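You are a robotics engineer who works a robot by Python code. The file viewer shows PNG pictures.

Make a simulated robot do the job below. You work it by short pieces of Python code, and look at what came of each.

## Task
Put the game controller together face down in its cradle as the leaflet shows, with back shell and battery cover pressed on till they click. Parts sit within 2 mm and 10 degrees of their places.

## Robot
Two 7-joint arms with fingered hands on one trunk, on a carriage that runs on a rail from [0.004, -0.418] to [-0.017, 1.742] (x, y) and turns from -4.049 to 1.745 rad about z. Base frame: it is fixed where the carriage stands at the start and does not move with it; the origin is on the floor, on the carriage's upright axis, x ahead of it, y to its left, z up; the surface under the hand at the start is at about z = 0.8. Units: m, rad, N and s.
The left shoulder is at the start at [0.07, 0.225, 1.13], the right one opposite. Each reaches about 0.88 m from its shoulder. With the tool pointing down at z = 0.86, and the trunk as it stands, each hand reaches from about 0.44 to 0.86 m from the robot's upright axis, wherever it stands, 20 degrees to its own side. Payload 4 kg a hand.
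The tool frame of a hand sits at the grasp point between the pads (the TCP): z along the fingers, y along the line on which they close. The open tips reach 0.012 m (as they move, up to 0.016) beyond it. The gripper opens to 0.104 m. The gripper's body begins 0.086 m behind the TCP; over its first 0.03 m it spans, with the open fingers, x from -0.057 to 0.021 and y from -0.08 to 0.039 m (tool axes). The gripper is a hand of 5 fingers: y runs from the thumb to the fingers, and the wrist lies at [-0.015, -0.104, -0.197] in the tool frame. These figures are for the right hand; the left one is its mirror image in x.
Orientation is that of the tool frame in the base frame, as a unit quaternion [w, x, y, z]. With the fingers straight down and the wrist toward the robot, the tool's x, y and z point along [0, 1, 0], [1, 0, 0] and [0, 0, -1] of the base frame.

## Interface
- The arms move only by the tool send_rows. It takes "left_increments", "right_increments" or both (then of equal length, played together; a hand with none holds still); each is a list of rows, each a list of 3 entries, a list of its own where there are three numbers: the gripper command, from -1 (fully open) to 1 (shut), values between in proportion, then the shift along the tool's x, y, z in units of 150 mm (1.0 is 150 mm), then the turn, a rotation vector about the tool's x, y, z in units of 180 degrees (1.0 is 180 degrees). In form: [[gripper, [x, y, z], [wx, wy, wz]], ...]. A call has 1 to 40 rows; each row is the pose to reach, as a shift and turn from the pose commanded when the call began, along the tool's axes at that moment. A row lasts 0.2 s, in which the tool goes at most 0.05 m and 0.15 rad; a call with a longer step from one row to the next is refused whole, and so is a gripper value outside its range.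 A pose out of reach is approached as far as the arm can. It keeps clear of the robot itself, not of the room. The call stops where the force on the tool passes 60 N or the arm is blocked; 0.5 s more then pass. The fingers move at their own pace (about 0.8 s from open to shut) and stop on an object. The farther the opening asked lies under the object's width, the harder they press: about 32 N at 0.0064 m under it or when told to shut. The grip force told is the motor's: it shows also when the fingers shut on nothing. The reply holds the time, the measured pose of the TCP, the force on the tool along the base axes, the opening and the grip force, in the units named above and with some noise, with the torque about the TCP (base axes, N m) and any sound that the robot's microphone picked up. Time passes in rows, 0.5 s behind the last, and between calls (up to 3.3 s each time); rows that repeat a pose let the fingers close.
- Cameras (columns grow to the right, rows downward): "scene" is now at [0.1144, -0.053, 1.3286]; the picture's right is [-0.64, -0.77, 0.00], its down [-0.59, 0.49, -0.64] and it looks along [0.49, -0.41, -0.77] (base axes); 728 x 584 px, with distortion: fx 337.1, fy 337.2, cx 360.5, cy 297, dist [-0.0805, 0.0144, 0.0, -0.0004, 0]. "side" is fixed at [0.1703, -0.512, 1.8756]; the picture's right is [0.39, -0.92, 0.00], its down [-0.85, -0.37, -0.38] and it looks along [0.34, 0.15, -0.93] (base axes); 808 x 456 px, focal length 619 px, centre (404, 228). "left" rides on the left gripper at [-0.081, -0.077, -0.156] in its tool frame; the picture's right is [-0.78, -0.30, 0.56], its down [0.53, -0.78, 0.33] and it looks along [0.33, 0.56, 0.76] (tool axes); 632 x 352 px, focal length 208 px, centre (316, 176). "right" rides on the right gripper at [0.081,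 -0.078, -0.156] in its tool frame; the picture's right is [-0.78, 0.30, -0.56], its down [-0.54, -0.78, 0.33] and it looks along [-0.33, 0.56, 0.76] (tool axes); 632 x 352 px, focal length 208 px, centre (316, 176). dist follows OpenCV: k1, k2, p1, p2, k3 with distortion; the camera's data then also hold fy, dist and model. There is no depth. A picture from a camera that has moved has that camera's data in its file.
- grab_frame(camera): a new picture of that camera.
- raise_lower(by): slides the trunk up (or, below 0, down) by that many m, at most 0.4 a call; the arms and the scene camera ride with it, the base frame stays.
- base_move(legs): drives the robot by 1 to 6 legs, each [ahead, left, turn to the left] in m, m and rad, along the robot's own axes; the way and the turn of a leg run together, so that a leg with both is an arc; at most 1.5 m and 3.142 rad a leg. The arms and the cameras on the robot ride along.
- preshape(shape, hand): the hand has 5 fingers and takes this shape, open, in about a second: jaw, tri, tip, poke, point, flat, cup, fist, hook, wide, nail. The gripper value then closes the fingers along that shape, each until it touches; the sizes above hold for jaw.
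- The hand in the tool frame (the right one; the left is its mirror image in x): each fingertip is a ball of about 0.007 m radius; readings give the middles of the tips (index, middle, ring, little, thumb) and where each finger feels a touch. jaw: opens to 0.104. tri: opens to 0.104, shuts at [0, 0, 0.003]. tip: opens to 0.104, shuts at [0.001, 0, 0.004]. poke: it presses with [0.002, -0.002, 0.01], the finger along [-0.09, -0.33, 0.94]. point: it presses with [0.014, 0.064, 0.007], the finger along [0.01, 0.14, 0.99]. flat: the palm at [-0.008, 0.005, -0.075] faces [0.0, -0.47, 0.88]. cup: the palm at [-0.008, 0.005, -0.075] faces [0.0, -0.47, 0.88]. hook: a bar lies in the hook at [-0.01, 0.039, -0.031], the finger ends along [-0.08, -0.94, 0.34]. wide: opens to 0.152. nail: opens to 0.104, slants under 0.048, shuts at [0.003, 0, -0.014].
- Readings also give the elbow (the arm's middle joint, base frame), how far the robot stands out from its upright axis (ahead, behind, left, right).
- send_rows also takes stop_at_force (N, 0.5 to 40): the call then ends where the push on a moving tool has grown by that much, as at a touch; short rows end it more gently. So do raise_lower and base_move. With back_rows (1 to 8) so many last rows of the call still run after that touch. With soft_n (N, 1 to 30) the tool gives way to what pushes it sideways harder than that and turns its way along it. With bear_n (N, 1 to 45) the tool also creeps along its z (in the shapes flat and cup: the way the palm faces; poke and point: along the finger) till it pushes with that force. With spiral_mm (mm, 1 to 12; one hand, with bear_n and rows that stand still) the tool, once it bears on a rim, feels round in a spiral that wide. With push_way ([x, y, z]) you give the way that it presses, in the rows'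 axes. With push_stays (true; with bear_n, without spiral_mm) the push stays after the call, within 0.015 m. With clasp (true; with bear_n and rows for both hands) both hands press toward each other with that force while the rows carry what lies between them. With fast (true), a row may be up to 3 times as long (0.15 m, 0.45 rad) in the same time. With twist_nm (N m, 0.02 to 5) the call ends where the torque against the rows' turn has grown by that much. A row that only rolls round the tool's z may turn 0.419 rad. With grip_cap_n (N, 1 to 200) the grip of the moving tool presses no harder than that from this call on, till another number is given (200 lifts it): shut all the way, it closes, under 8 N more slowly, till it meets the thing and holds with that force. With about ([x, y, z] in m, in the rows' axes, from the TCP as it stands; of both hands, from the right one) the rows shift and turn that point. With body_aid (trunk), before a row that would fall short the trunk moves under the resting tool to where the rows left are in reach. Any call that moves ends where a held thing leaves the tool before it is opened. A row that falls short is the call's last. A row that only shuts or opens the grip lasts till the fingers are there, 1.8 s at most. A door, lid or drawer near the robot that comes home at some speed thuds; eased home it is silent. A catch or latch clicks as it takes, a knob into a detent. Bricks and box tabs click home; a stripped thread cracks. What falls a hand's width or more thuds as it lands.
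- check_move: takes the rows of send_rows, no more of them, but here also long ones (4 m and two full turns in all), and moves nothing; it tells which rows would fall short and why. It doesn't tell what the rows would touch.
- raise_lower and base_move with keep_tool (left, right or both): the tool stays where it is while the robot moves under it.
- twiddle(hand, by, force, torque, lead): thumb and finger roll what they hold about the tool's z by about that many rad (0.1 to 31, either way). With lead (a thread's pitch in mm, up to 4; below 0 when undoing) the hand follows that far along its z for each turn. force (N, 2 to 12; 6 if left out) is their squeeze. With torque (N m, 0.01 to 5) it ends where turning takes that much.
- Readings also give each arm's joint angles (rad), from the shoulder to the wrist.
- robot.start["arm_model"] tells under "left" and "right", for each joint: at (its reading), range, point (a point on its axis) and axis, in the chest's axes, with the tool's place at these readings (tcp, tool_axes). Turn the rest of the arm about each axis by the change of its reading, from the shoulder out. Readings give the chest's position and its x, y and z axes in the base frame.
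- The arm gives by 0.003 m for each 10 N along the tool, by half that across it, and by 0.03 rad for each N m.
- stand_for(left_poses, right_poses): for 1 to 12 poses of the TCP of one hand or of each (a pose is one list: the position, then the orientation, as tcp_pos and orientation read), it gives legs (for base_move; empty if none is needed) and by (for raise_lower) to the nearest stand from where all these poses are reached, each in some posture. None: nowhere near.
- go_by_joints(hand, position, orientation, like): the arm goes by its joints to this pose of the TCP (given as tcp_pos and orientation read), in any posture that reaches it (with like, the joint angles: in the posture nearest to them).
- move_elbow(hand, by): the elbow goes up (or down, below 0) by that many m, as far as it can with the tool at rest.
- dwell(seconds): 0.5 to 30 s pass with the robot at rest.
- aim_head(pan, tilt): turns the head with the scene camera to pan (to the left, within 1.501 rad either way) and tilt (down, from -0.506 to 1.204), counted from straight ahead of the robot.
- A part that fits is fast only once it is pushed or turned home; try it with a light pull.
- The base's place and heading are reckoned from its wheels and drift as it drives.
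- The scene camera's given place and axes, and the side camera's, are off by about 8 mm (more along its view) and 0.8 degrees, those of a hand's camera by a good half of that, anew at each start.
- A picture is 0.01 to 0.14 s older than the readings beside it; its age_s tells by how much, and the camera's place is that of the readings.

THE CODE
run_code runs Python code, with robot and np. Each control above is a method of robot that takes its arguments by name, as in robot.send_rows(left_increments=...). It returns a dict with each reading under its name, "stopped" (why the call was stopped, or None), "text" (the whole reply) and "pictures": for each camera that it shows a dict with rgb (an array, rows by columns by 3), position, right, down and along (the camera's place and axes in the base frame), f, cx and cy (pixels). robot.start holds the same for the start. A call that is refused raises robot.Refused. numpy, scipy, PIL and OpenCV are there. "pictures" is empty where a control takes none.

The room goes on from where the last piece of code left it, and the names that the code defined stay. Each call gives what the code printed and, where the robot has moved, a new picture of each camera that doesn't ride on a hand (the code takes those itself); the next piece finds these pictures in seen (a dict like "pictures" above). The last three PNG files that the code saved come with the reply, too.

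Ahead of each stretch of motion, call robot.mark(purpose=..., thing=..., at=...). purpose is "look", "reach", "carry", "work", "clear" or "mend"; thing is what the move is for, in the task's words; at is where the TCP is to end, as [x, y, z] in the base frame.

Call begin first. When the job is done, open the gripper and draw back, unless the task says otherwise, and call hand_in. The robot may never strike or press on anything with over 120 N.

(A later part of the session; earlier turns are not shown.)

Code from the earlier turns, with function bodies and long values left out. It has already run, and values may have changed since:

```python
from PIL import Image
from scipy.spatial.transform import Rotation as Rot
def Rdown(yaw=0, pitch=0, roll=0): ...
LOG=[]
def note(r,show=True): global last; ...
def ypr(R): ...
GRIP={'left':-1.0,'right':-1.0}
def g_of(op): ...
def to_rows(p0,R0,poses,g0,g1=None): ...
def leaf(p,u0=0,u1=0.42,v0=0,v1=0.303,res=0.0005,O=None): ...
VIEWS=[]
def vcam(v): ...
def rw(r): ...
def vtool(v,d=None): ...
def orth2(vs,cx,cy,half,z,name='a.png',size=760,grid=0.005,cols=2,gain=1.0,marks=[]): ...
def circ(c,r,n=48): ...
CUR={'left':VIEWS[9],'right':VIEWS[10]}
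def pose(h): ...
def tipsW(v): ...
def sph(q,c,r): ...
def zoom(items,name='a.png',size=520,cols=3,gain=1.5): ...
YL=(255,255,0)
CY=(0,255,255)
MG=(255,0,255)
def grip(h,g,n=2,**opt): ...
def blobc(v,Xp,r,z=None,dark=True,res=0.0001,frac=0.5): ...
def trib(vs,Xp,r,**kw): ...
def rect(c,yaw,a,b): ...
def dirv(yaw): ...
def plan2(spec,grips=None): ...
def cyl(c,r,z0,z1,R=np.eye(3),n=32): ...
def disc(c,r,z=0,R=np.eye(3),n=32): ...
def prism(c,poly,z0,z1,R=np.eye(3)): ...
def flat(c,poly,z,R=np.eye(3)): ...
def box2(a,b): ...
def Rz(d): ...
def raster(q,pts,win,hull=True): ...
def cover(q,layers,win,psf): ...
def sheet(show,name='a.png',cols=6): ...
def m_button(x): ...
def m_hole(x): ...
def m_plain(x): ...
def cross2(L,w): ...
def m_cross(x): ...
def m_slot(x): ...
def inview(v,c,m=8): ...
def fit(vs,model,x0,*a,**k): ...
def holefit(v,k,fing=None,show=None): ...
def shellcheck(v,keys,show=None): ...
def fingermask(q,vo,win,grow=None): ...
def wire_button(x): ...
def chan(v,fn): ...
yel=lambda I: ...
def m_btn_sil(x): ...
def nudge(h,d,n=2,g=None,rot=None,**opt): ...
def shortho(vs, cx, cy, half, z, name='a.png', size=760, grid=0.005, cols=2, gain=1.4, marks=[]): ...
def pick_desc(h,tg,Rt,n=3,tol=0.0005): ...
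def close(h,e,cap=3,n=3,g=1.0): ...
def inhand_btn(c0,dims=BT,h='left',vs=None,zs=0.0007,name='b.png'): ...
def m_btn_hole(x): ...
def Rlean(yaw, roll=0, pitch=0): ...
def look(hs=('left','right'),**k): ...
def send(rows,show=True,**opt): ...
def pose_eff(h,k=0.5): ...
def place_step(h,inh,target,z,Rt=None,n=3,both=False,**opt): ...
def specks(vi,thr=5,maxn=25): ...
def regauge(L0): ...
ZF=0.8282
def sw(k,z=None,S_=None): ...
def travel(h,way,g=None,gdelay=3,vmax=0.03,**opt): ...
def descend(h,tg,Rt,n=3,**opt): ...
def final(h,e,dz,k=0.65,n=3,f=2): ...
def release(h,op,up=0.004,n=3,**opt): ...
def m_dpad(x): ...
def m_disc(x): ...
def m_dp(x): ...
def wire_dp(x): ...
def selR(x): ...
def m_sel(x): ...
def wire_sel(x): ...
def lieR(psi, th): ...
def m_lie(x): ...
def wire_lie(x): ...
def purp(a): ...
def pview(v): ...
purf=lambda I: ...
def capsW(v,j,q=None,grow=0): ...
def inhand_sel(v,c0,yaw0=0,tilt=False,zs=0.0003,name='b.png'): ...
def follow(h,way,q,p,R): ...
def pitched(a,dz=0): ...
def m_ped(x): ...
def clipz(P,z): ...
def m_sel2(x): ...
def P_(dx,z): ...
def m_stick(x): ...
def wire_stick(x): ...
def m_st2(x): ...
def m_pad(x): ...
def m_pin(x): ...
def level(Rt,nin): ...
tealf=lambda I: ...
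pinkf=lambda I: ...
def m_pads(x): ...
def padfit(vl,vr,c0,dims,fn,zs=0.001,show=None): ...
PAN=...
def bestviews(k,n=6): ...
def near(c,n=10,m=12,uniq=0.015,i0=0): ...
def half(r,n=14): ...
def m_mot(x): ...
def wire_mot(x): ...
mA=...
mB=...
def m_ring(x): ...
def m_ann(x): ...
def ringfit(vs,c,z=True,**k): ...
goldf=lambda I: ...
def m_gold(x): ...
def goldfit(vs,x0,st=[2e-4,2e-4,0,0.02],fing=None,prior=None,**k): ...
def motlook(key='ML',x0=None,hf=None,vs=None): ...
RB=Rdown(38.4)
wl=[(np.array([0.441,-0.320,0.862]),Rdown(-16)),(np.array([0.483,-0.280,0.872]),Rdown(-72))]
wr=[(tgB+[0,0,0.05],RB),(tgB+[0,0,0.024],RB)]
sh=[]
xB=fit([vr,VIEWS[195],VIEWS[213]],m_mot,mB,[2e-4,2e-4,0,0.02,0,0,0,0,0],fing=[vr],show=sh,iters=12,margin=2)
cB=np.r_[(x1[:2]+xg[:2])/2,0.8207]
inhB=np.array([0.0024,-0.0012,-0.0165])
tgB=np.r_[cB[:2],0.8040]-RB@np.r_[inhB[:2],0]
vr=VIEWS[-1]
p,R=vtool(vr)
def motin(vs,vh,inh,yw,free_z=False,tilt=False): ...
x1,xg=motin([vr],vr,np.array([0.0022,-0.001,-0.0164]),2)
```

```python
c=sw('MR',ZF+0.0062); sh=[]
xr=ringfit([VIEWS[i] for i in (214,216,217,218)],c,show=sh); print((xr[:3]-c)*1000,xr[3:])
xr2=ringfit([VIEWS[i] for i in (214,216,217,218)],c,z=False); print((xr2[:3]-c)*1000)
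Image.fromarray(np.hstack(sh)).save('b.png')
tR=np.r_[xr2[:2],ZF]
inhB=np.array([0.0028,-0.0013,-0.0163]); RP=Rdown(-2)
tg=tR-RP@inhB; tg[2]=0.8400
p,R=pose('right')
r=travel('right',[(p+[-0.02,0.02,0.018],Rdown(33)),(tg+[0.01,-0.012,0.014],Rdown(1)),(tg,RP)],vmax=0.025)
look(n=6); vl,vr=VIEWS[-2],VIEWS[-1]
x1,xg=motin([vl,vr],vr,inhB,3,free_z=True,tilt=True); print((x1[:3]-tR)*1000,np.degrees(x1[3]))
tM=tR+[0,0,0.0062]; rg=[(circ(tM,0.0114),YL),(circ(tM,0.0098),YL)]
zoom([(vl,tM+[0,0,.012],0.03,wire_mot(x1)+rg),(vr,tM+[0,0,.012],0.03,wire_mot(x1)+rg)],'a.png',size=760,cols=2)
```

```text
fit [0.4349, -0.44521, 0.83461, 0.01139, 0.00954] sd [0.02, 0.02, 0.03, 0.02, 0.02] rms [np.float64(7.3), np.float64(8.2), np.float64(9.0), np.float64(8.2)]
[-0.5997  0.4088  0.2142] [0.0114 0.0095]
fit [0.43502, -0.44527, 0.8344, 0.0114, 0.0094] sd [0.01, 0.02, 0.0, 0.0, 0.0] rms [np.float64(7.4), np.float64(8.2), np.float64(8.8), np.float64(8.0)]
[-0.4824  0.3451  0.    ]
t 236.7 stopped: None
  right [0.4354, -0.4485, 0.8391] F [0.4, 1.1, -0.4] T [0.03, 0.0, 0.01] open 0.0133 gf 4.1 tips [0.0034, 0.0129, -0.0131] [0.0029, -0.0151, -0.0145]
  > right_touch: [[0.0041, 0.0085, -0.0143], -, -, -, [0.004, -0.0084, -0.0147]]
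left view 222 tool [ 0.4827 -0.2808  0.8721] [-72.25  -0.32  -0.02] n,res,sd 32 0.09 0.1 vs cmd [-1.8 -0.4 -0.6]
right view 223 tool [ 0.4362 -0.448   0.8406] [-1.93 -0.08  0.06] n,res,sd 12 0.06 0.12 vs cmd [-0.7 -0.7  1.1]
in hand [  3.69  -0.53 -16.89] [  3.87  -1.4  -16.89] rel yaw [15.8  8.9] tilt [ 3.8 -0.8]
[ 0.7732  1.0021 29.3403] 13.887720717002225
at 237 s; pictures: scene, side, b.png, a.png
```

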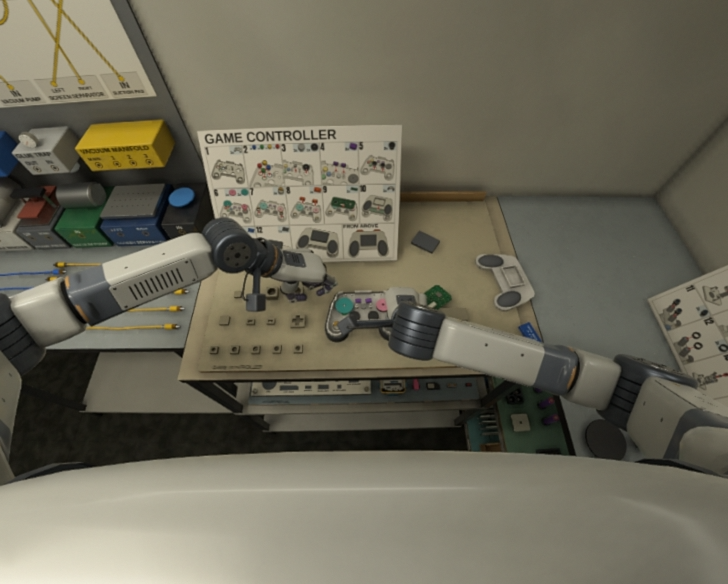

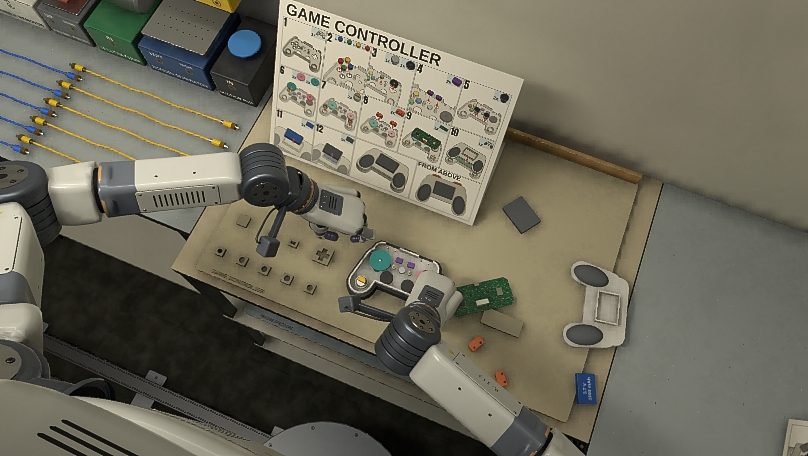

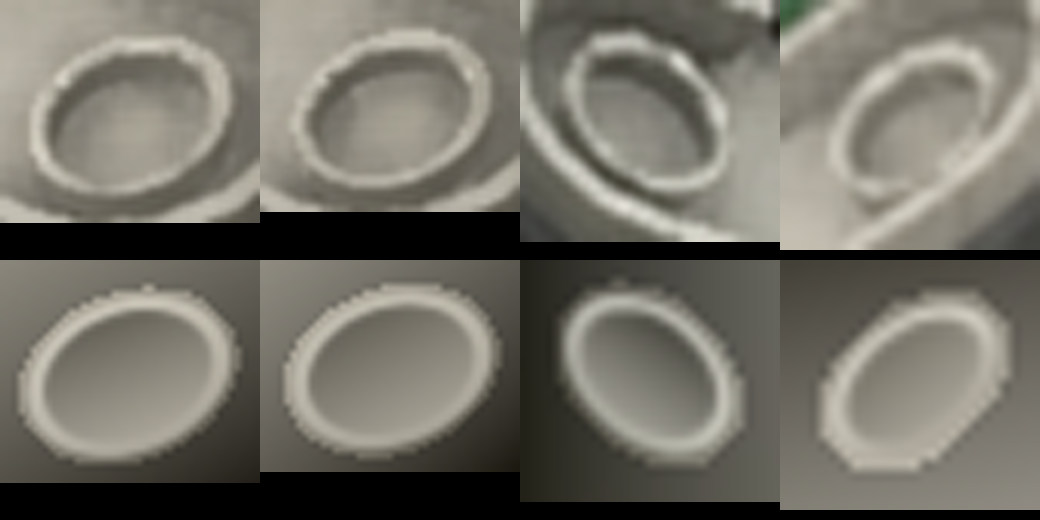

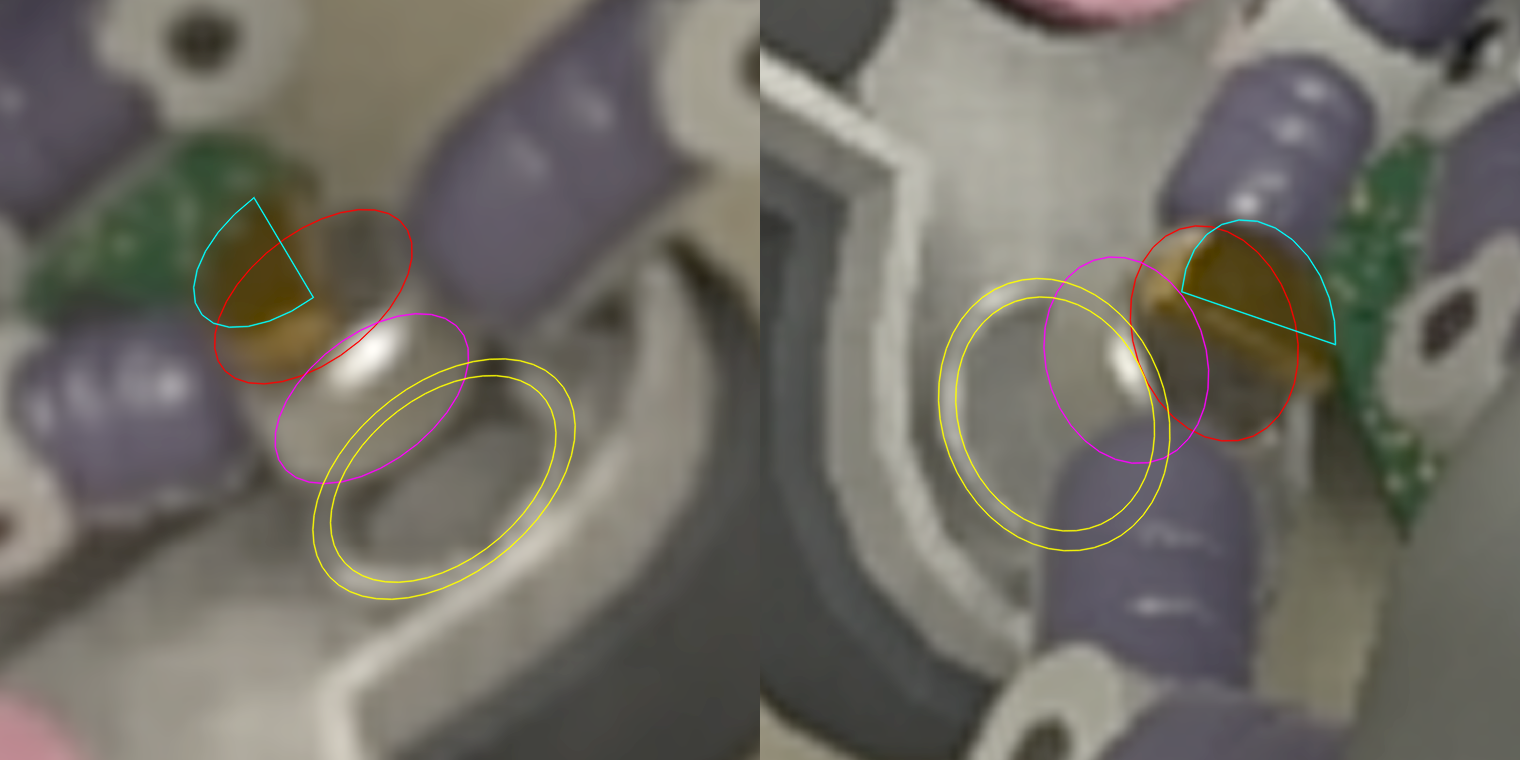

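```python
its=[]
for v,vh in ((VIEWS[221],VIEWS[221]),(vr,vr),(vl,vr)):
    p,R=vtool(vh); x=np.r_[p+R@inhB,np.radians(ypr(R)[0]+3),mA[4:9]]
    its.append((v,x[:3],0.017,wire_mot(x)))
zoom(its+[(a,b,c,[]) for a,b,c,d in its],'a.png',size=520,cols=3)
print((x[:3]-tR)*1000)
```

```text
[-0.0284  0.1388 28.7494]
at 237 s; pictures: a.png
```

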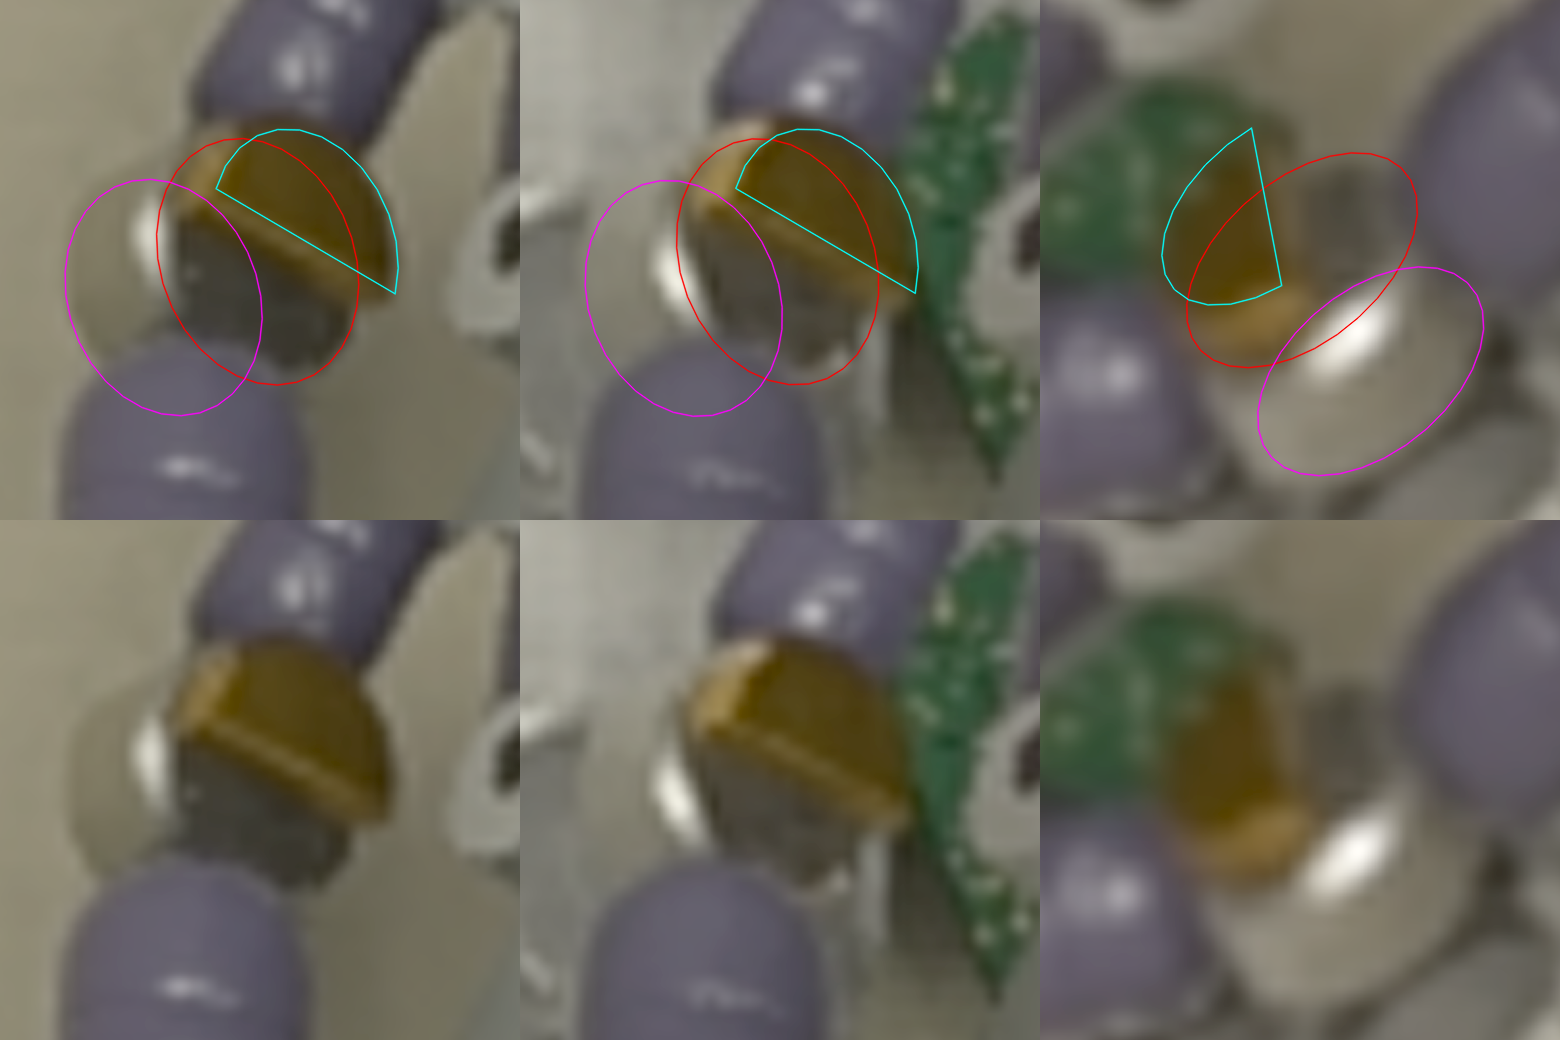

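```python
e=place_step('right',inhB,tR,0.8326,n=3,both=True,stop_at_force=1.5)
vl,vr=VIEWS[-2],VIEWS[-1]; p,R=vtool(vr); x=np.r_[p+R@inhB,np.radians(ypr(R)[0]+3),mA[4:9]]
zoom([(v,tM+[0,0,.008],0.022,m) for m in (wire_mot(x)+rg,[]) for v in (vl,vr)],'a.png',size=640,cols=2)
```

```text
t 237.8 stopped: None
  right [0.4365, -0.45, 0.8314] F [0.7, -0.4, -0.2] T [0.05, 0.0, 0.02] open 0.0133 gf 3.7 tips [0.0034, 0.0129, -0.0131] [0.0029, -0.0151, -0.0145]
  > right_touch: [[0.0042, 0.0078, -0.0137], -, -, -, [0.003, -0.0098, -0.0153]]
left view 224 tool [ 0.4826 -0.2808  0.8717] [-72.26  -0.34   0.01] n,res,sd 31 0.07 0.1 vs cmd [-1.9 -0.3 -1. ]
right view 225 tool [ 0.437  -0.449   0.8331] [-1.82 -0.1   0.06] n,res,sd 9 0.07 0.16 vs cmd [-0.2 -1.7  1.3]
part err [-0.71  0.91] z 0.8331
at 238 s; pictures: scene, side, a.png
```

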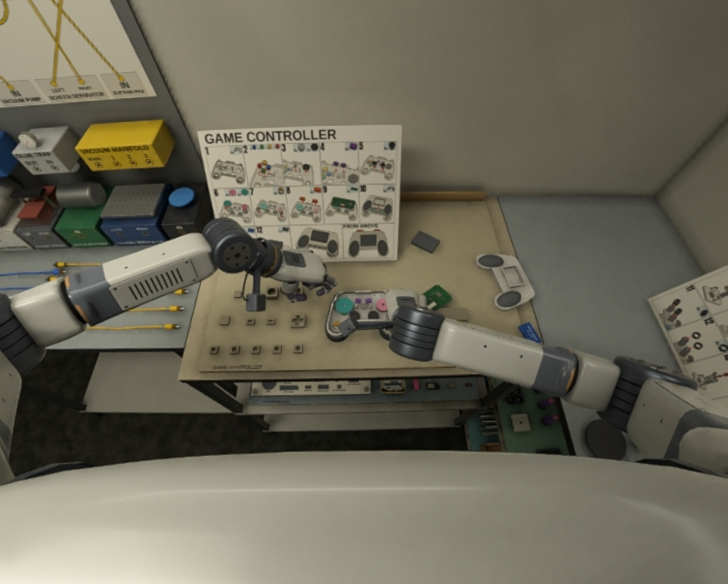

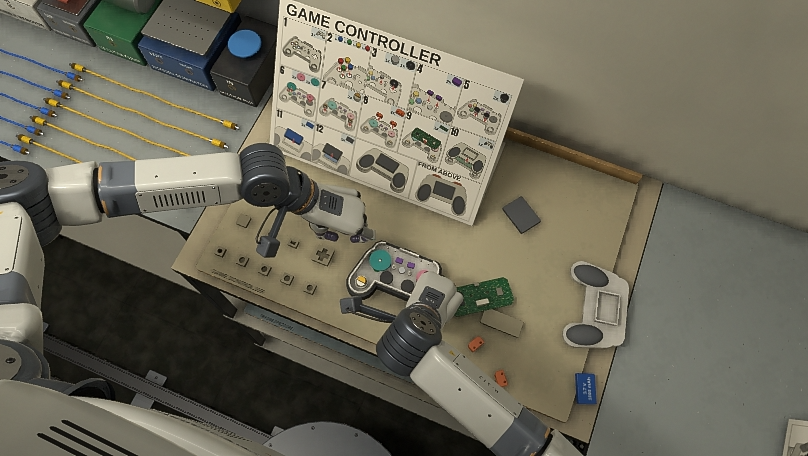

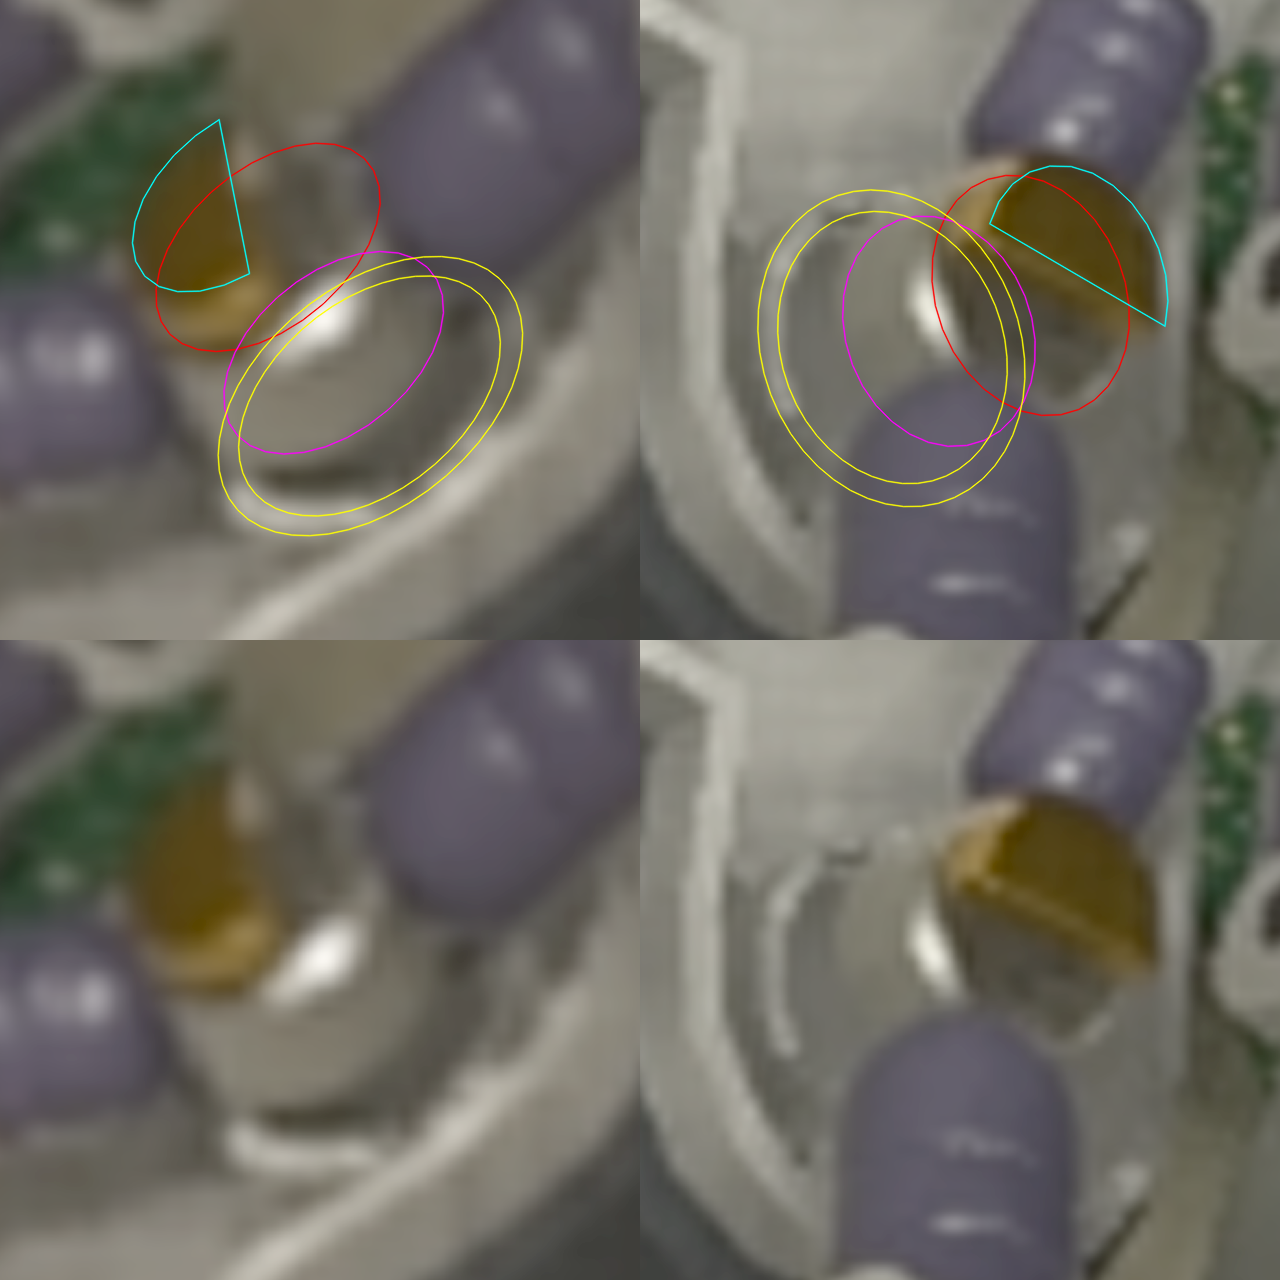

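```python
r=final('right',e,0.0008,k=0.7,n=2,f=1.5)
p,R=vtool(CUR['right']); e=tR-(p+R@inhB); print(e*1000)
if np.hypot(*e[:2])<0.0007:
    r=release('right',0.020,up=0.004,n=3)
    look(n=6)
    xm2=motlook('MR',np.r_[tR+[0,0,0.0108],0,mA[4:9],0,0])
    xg=goldfit([VIEWS[-1]],np.r_[xm2[:2],ZF+0.0108,xm2[3:9]],fing=[VIEWS[-1]],iters=12,margin=1.5); print((xg[:3]-tR)*1000,np.degrees(xg[3]))
```

```text
t 239.3 stopped: stopped in row 2 (right hand): the force on the tool changed by as much as was asked; the commanded pose now lies on the row's line, as far along as the tool got
  right [0.4351, -0.4484, 0.8314] F [0.8, -0.2, 1.7] T [-0.01, 0.05, 0.0] open 0.0113 gf 4.1 tips [0.0036, 0.0129, -0.0133] [0.0029, -0.0151, -0.0145]
  > right_touch: [[0.0031, 0.0083, -0.0083], -, -, -, [0.0026, -0.0127, -0.0087]]
  > stopped in row 2 (right hand): the force on the tool changed by as much as was asked; the commanded pose now lies on the row's line, as far along as the tool got
left view 226 tool [ 0.4826 -0.2808  0.8716] [-72.24  -0.33   0.04] n,res,sd 30 0.06 0.1 vs cmd [-1.8 -0.3 -1.1]
right view 227 tool [ 0.4364 -0.4483  0.8328] [-1.84  0.05  0.03] n,res,sd 10 0.05 0.22 vs cmd [-0.6  0.5  0.2]
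[ -0.1552   0.1678 -20.8701]
t 241.1 stopped: None
  right [0.4363, -0.4483, 0.834] F [-0.4, 0.6, 0.0] T [-0.01, 0.0, -0.03] open 0.02 gf 0.0 tips [0.0031, 0.0186, -0.013] [0.0036, -0.0192, -0.0156]
left view 228 tool [ 0.4825 -0.2808  0.8718] [-72.24  -0.32   0.04] n,res,sd 30 0.06 0.1 vs cmd [-2.  -0.3 -0.9]
right view 229 tool [ 0.4363 -0.448   0.8357] [-1.83 -0.06  0.04] n,res,sd 10 0.09 0.15 vs cmd [-0.7  0.7 -0.8]
fit [0.43599, -0.44634, 0.83724, 0.06503, 0.0082, 0.01083, 0.00748, -0.00047, 0.00504, 0.12146, -0.02124] sd [0.16, 0.18, 0.28, 22.56, 0.0, 0.0, 0.0, 0.0, 0.0, 15.09, 15.56] rms [np.float64(7.8), np.float64(6.1)]
top [ 0.494 -0.726  9.044] foot [ 0.7229  0.5824 -1.674 ] yaw 3.725962035382642 tilt [ 6.9589 -1.2172]
fit [0.43502, -0.4455, 0.839, 0.05883, 0.0082, 0.01083, 0.00748, -0.00047, 0.00504] sd [0.03, 0.04, 0.0, 5.38, 0.0, 0.0, 0.0, 0.0, 0.0] rms [np.float64(12.6)]
[ 0.0029 -0.225  10.8   ] 3.3704976288428106
at 241 s; pictures: scene, side, a.png
```

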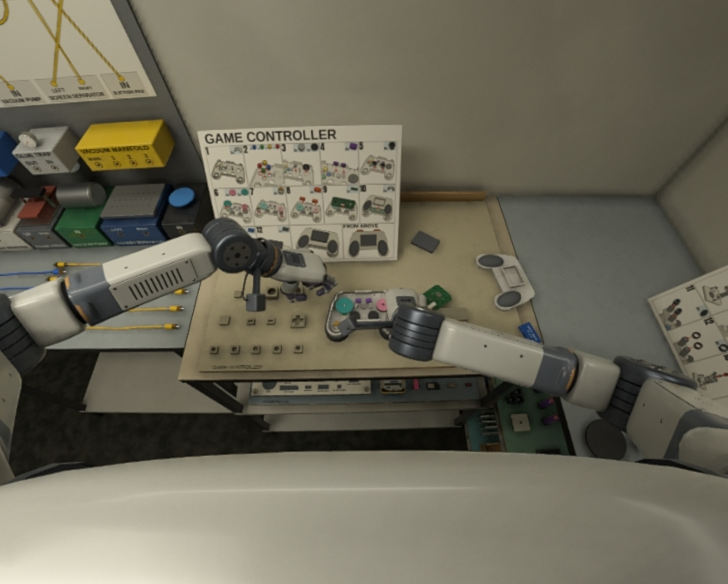

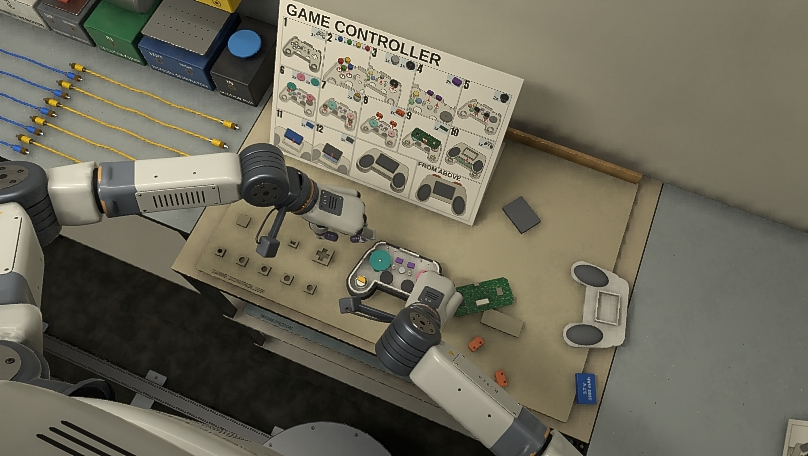

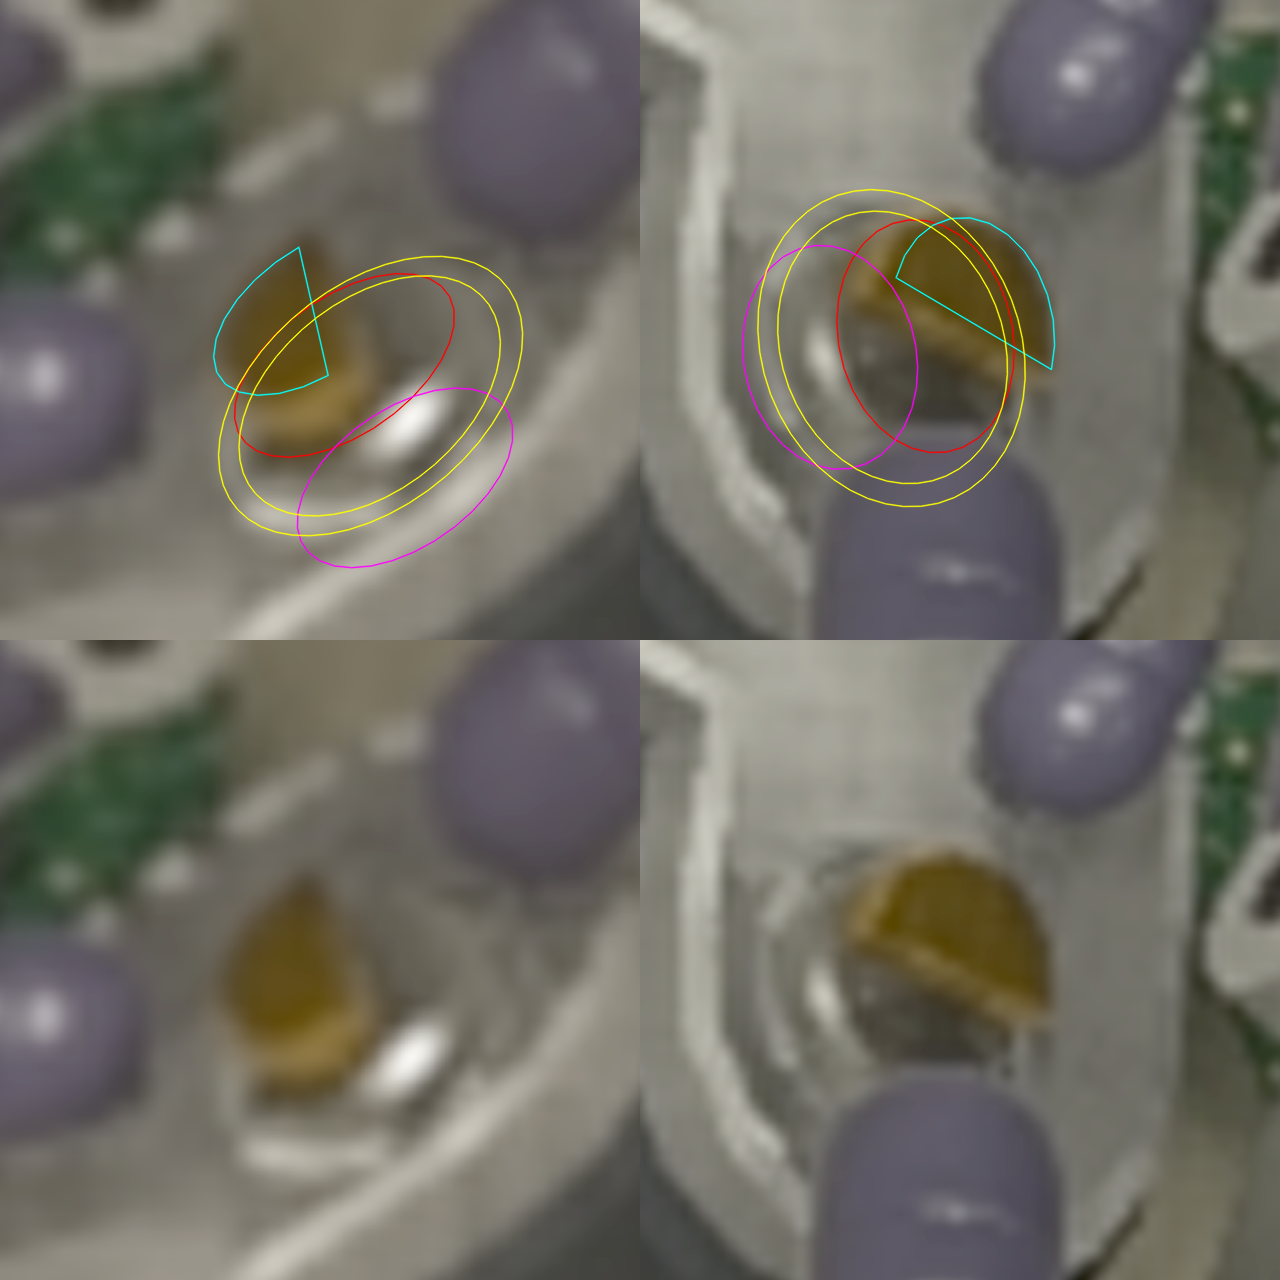

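```python
ims=[]
for k in (8,9,13,14):
    bv=bestviews(k); print(k,bv)
    i=bv[0] if not isinstance(bv[0],(tuple,list)) else bv[0][-1]
    im=leaf(vcam(VIEWS[i]),*PAN[k],res=0.00013); ims.append(im); print(im.shape)
H=max(i.shape[0] for i in ims); W=max(i.shape[1] for i in ims)
pad=lambda a:np.pad(a,((0,H-a.shape[0]),(0,W-a.shape[1]),(0,0)))
Image.fromarray(np.vstack([np.hstack([pad(ims[0]),pad(ims[1])]),np.hstack([pad(ims[2]),pad(ims[3])])])).save('a.png')
```

```text
8 [186, 189, 66, 70, 67, 69]
(701, 624, 3)
9 [174, 172, 24, 23, 184, 182]
(701, 631, 3)
13 [79, 188, 105, 24, 23, 106]
(693, 939, 3)
14 [23, 24, 58, 60, 59, 86]
(693, 939, 3)
at 241 s; pictures: a.png
```

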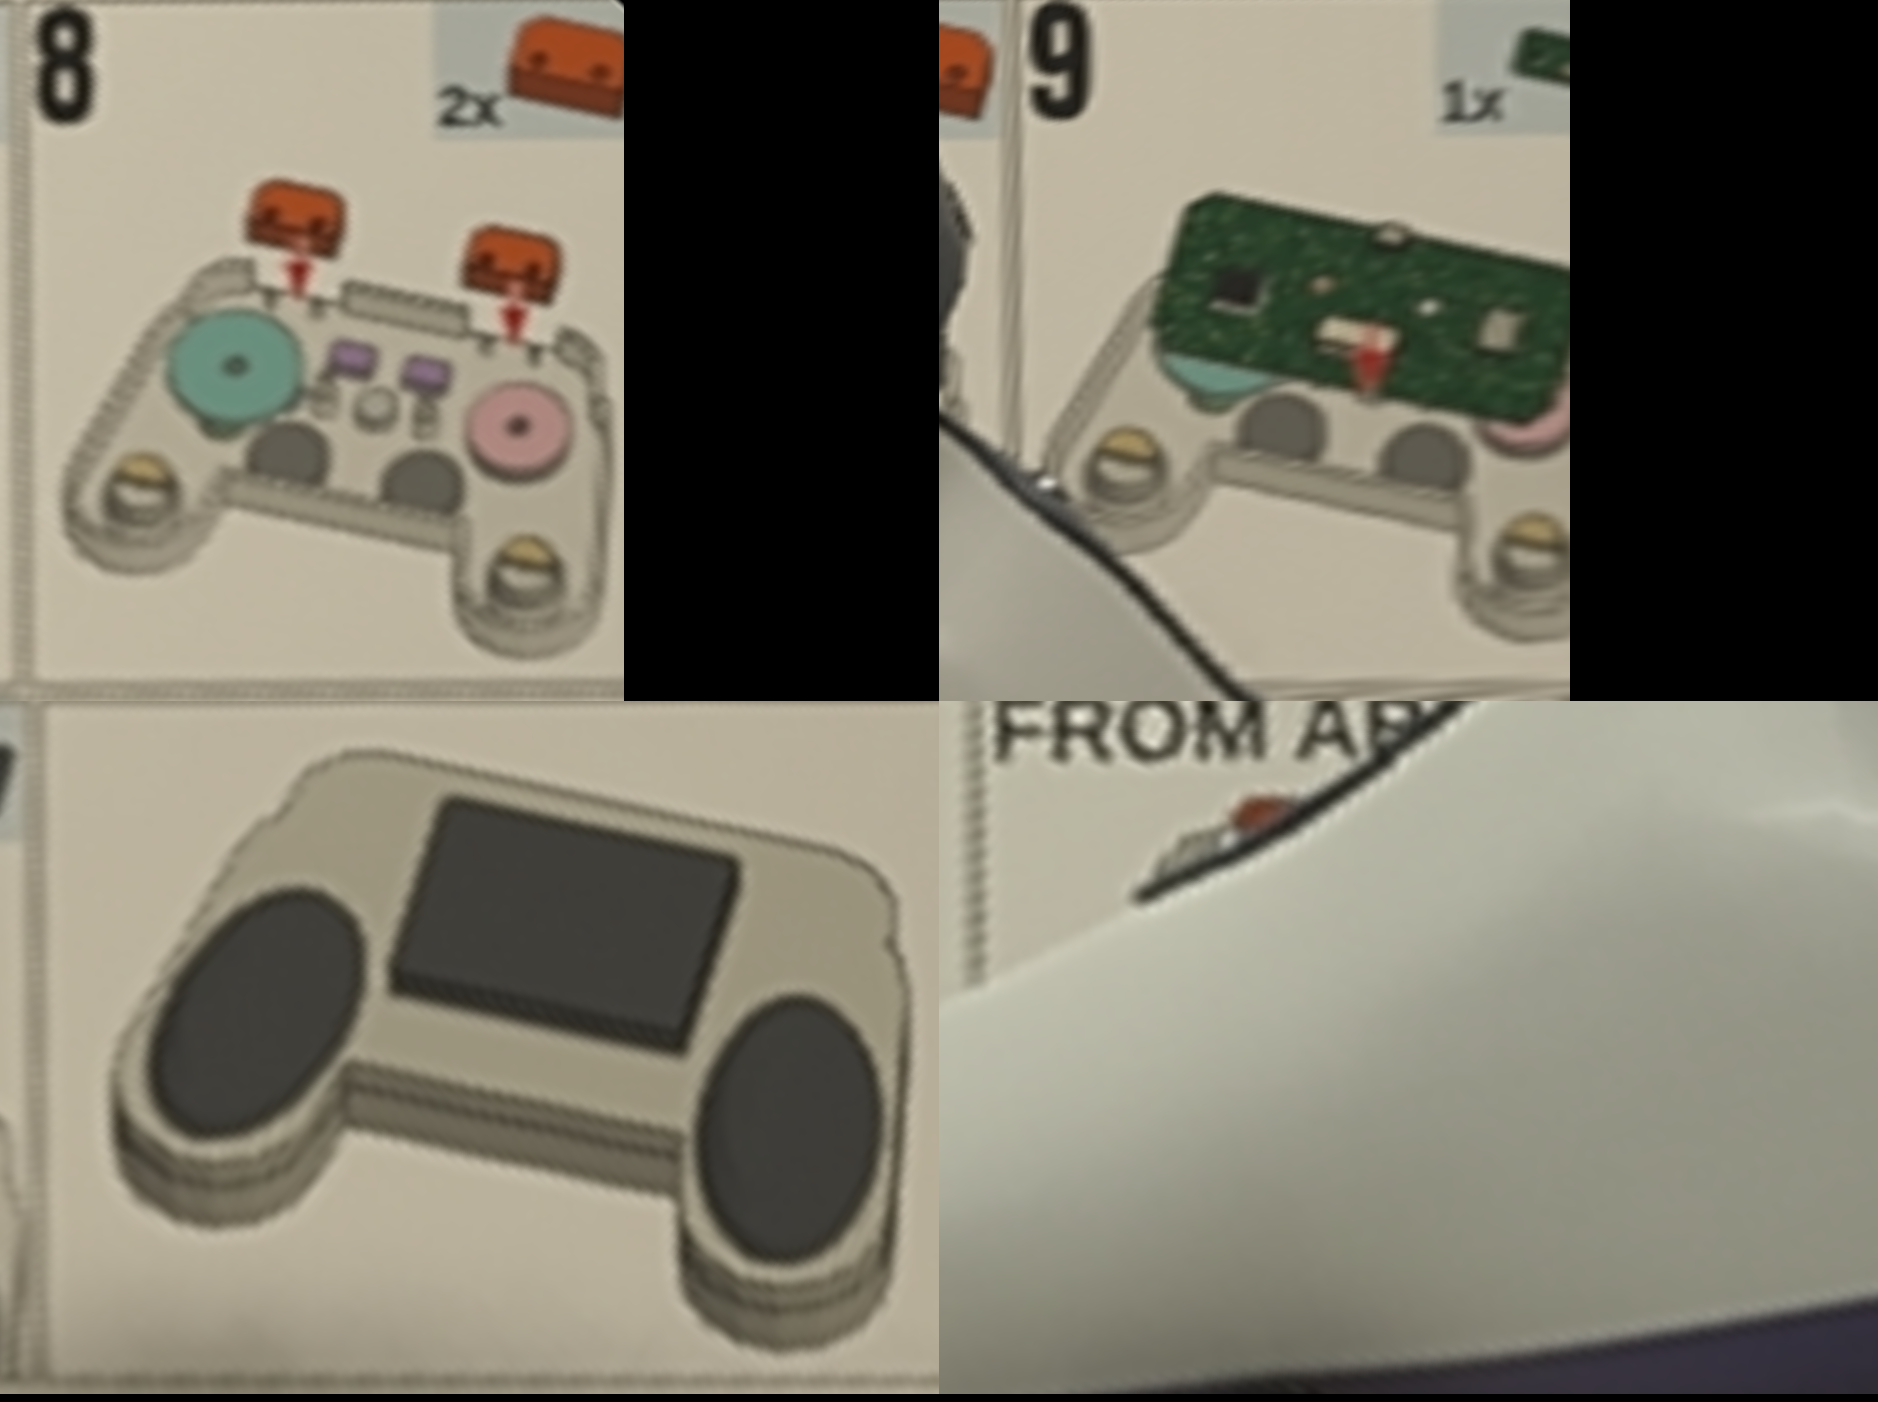

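```python
oA=np.array([0.378,-0.614,0.821]); oB=np.array([0.415,-0.556,0.821])
nA=near(oA,6); nB=near(oB,6); print(nA,nB)
orth2([VIEWS[i] for i in nA],oA[0],oA[1],0.025,0.821,'a.png',size=500,cols=3,gain=1.4)
orth2([VIEWS[i] for i in nB],oB[0],oB[1],0.025,0.821,'b.png',size=500,cols=3,gain=1.4)
```

```text
[30, 40, 16, 201, 202, 8] [195, 113, 30, 99, 40, 16]
at 241 s; pictures: a.png, b.png
```

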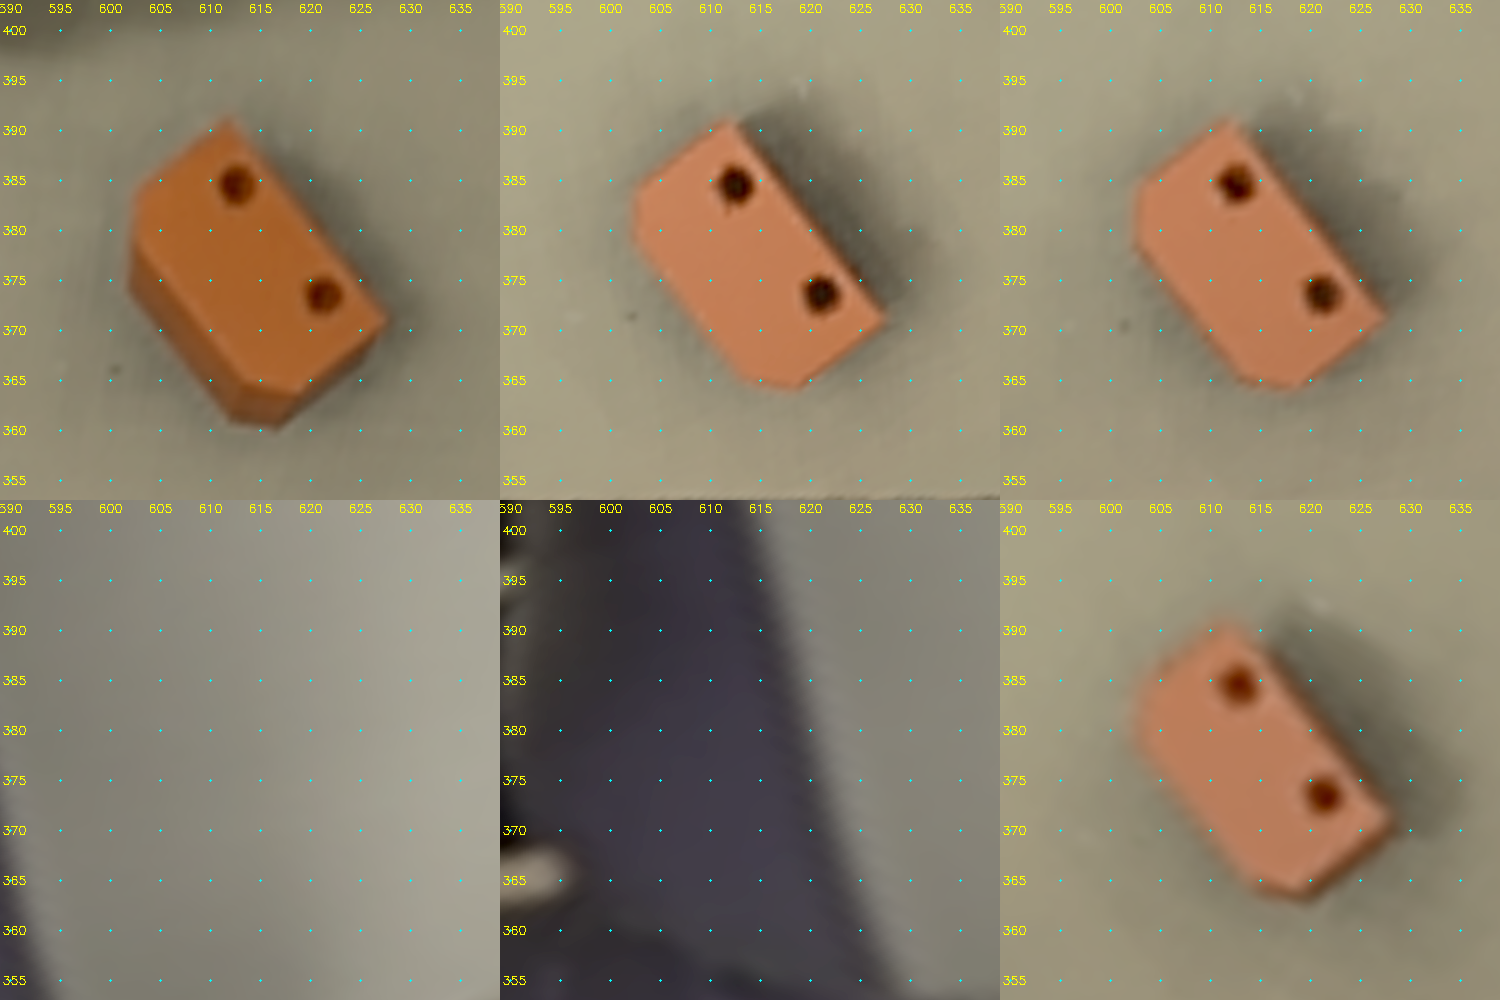

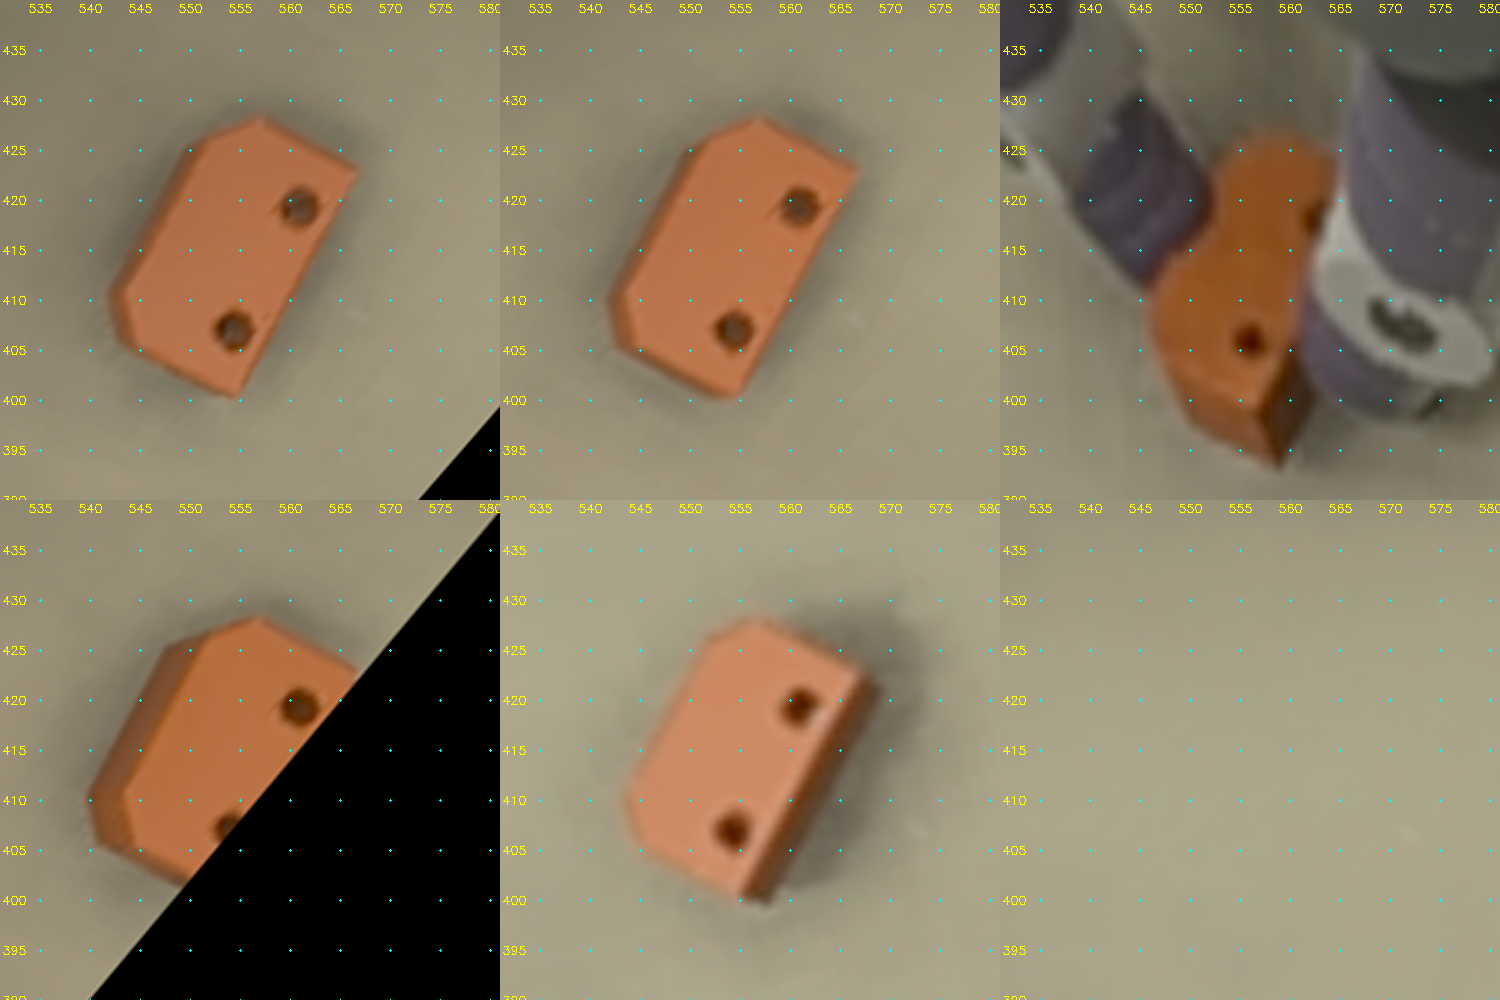

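```python
def or_poly(x):
    b,f,w,c=x[4:8]; return np.array([[-b,-w],[f-c,-w],[f,-w+c],[f,w-c],[f-c,w],[-b,w]])
def orR(x): return Rot.from_rotvec([x[11],x[12],0]).as_matrix()@Rz(np.degrees(x[3]))
def m_or(x):
    c=x[:3]; R=orR(x); P=or_poly(x); H,hr,s=x[8:11]
    return [prism(c,P,-H,0,R),flat(c,P,0,R),disc(c+R@[0,s,0],hr,0,R),disc(c+R@[0,-s,0],hr,0,R)]
def wire_or(x):
    c=x[:3]; R=orR(x); P=or_poly(x); H,hr,s=x[8:11]; cl=lambda a:np.vstack([a,a[:1]])
    return [(cl(flat(c,P,0,R)),CY),(cl(flat(c,P,-H,R)),MG)]+[(cl(disc(c+R@[0,k*s,0],hr,0,R)),CY) for k in (1,-1)]
ORG=[0.003,0.0115,0.0125,0.0035,0.011,0.0018,0.007]
st=[2e-4,2e-4,2e-4,0.02]+[2e-4]*7+[0,0]
sh=[]
xA=fit([VIEWS[i] for i in (30,40,16,217)],m_or,np.r_[0.379,-0.617,0.821,np.radians(128),ORG,0,0],st,show=sh,iters=14)
xB=fit([VIEWS[i] for i in (195,113,40,217,216)],m_or,np.r_[0.413,-0.5577,0.821,np.radians(62),ORG,0,0],st,show=sh,iters=14)
print(np.degrees([xA[3],xB[3]]))
Image.fromarray(np.vstack([np.hstack(sh[:4]+[sh[0]*0]),np.hstack(sh[4:9])])).save('b.png')
cP=sw((0.0285,0.0315),ZF+0.004); print(near(cP,10,i0=60)); cP=sw((0.0285,-0.0315),ZF+0.004); print(near(cP,10,i0=60))
shortho([VIEWS[i] for i in (188,189,216,217,218,229)],0.02,0.0,0.055,ZF+0.005,'a.png',size=620,cols=3)
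```

```text
fit [0.37897, -0.61688, 0.8209, 2.2342, 0.00331, 0.01141, 0.01284, 0.00381, 0.01048, 0.00181, 0.00698, 0.0, 0.0] sd [0.01, 0.01, 0.05, 1.28, 0.02, 0.03, 0.02, 0.05, 0.18, 0.01, 0.01, 0.0, 0.0] rms [np.float64(4.2), np.float64(4.6), np.float64(4.8), np.float64(4.6)]
fit [0.41308, -0.55769, 0.82089, 1.07942, 0.00342, 0.01136, 0.01278, 0.00368, 0.01068, 0.00192, 0.007, 0.0, 0.0] sd [0.01, 0.01, 0.02, 0.98, 0.02, 0.02, 0.01, 0.03, 0.04, 0.01, 0.01, 0.0, 0.0] rms [np.float64(3.8), np.float64(3.6), np.float64(4.7), np.float64(4.6), np.float64(4.6)]
[128.01    61.8464]
[188, 189, 81, 79, 126, 144, 184, 66, 106, 174]
[188, 189, 184, 86, 97, 195, 75, 66, 126, 113]
at 241 s; pictures: b.png, a.png
```

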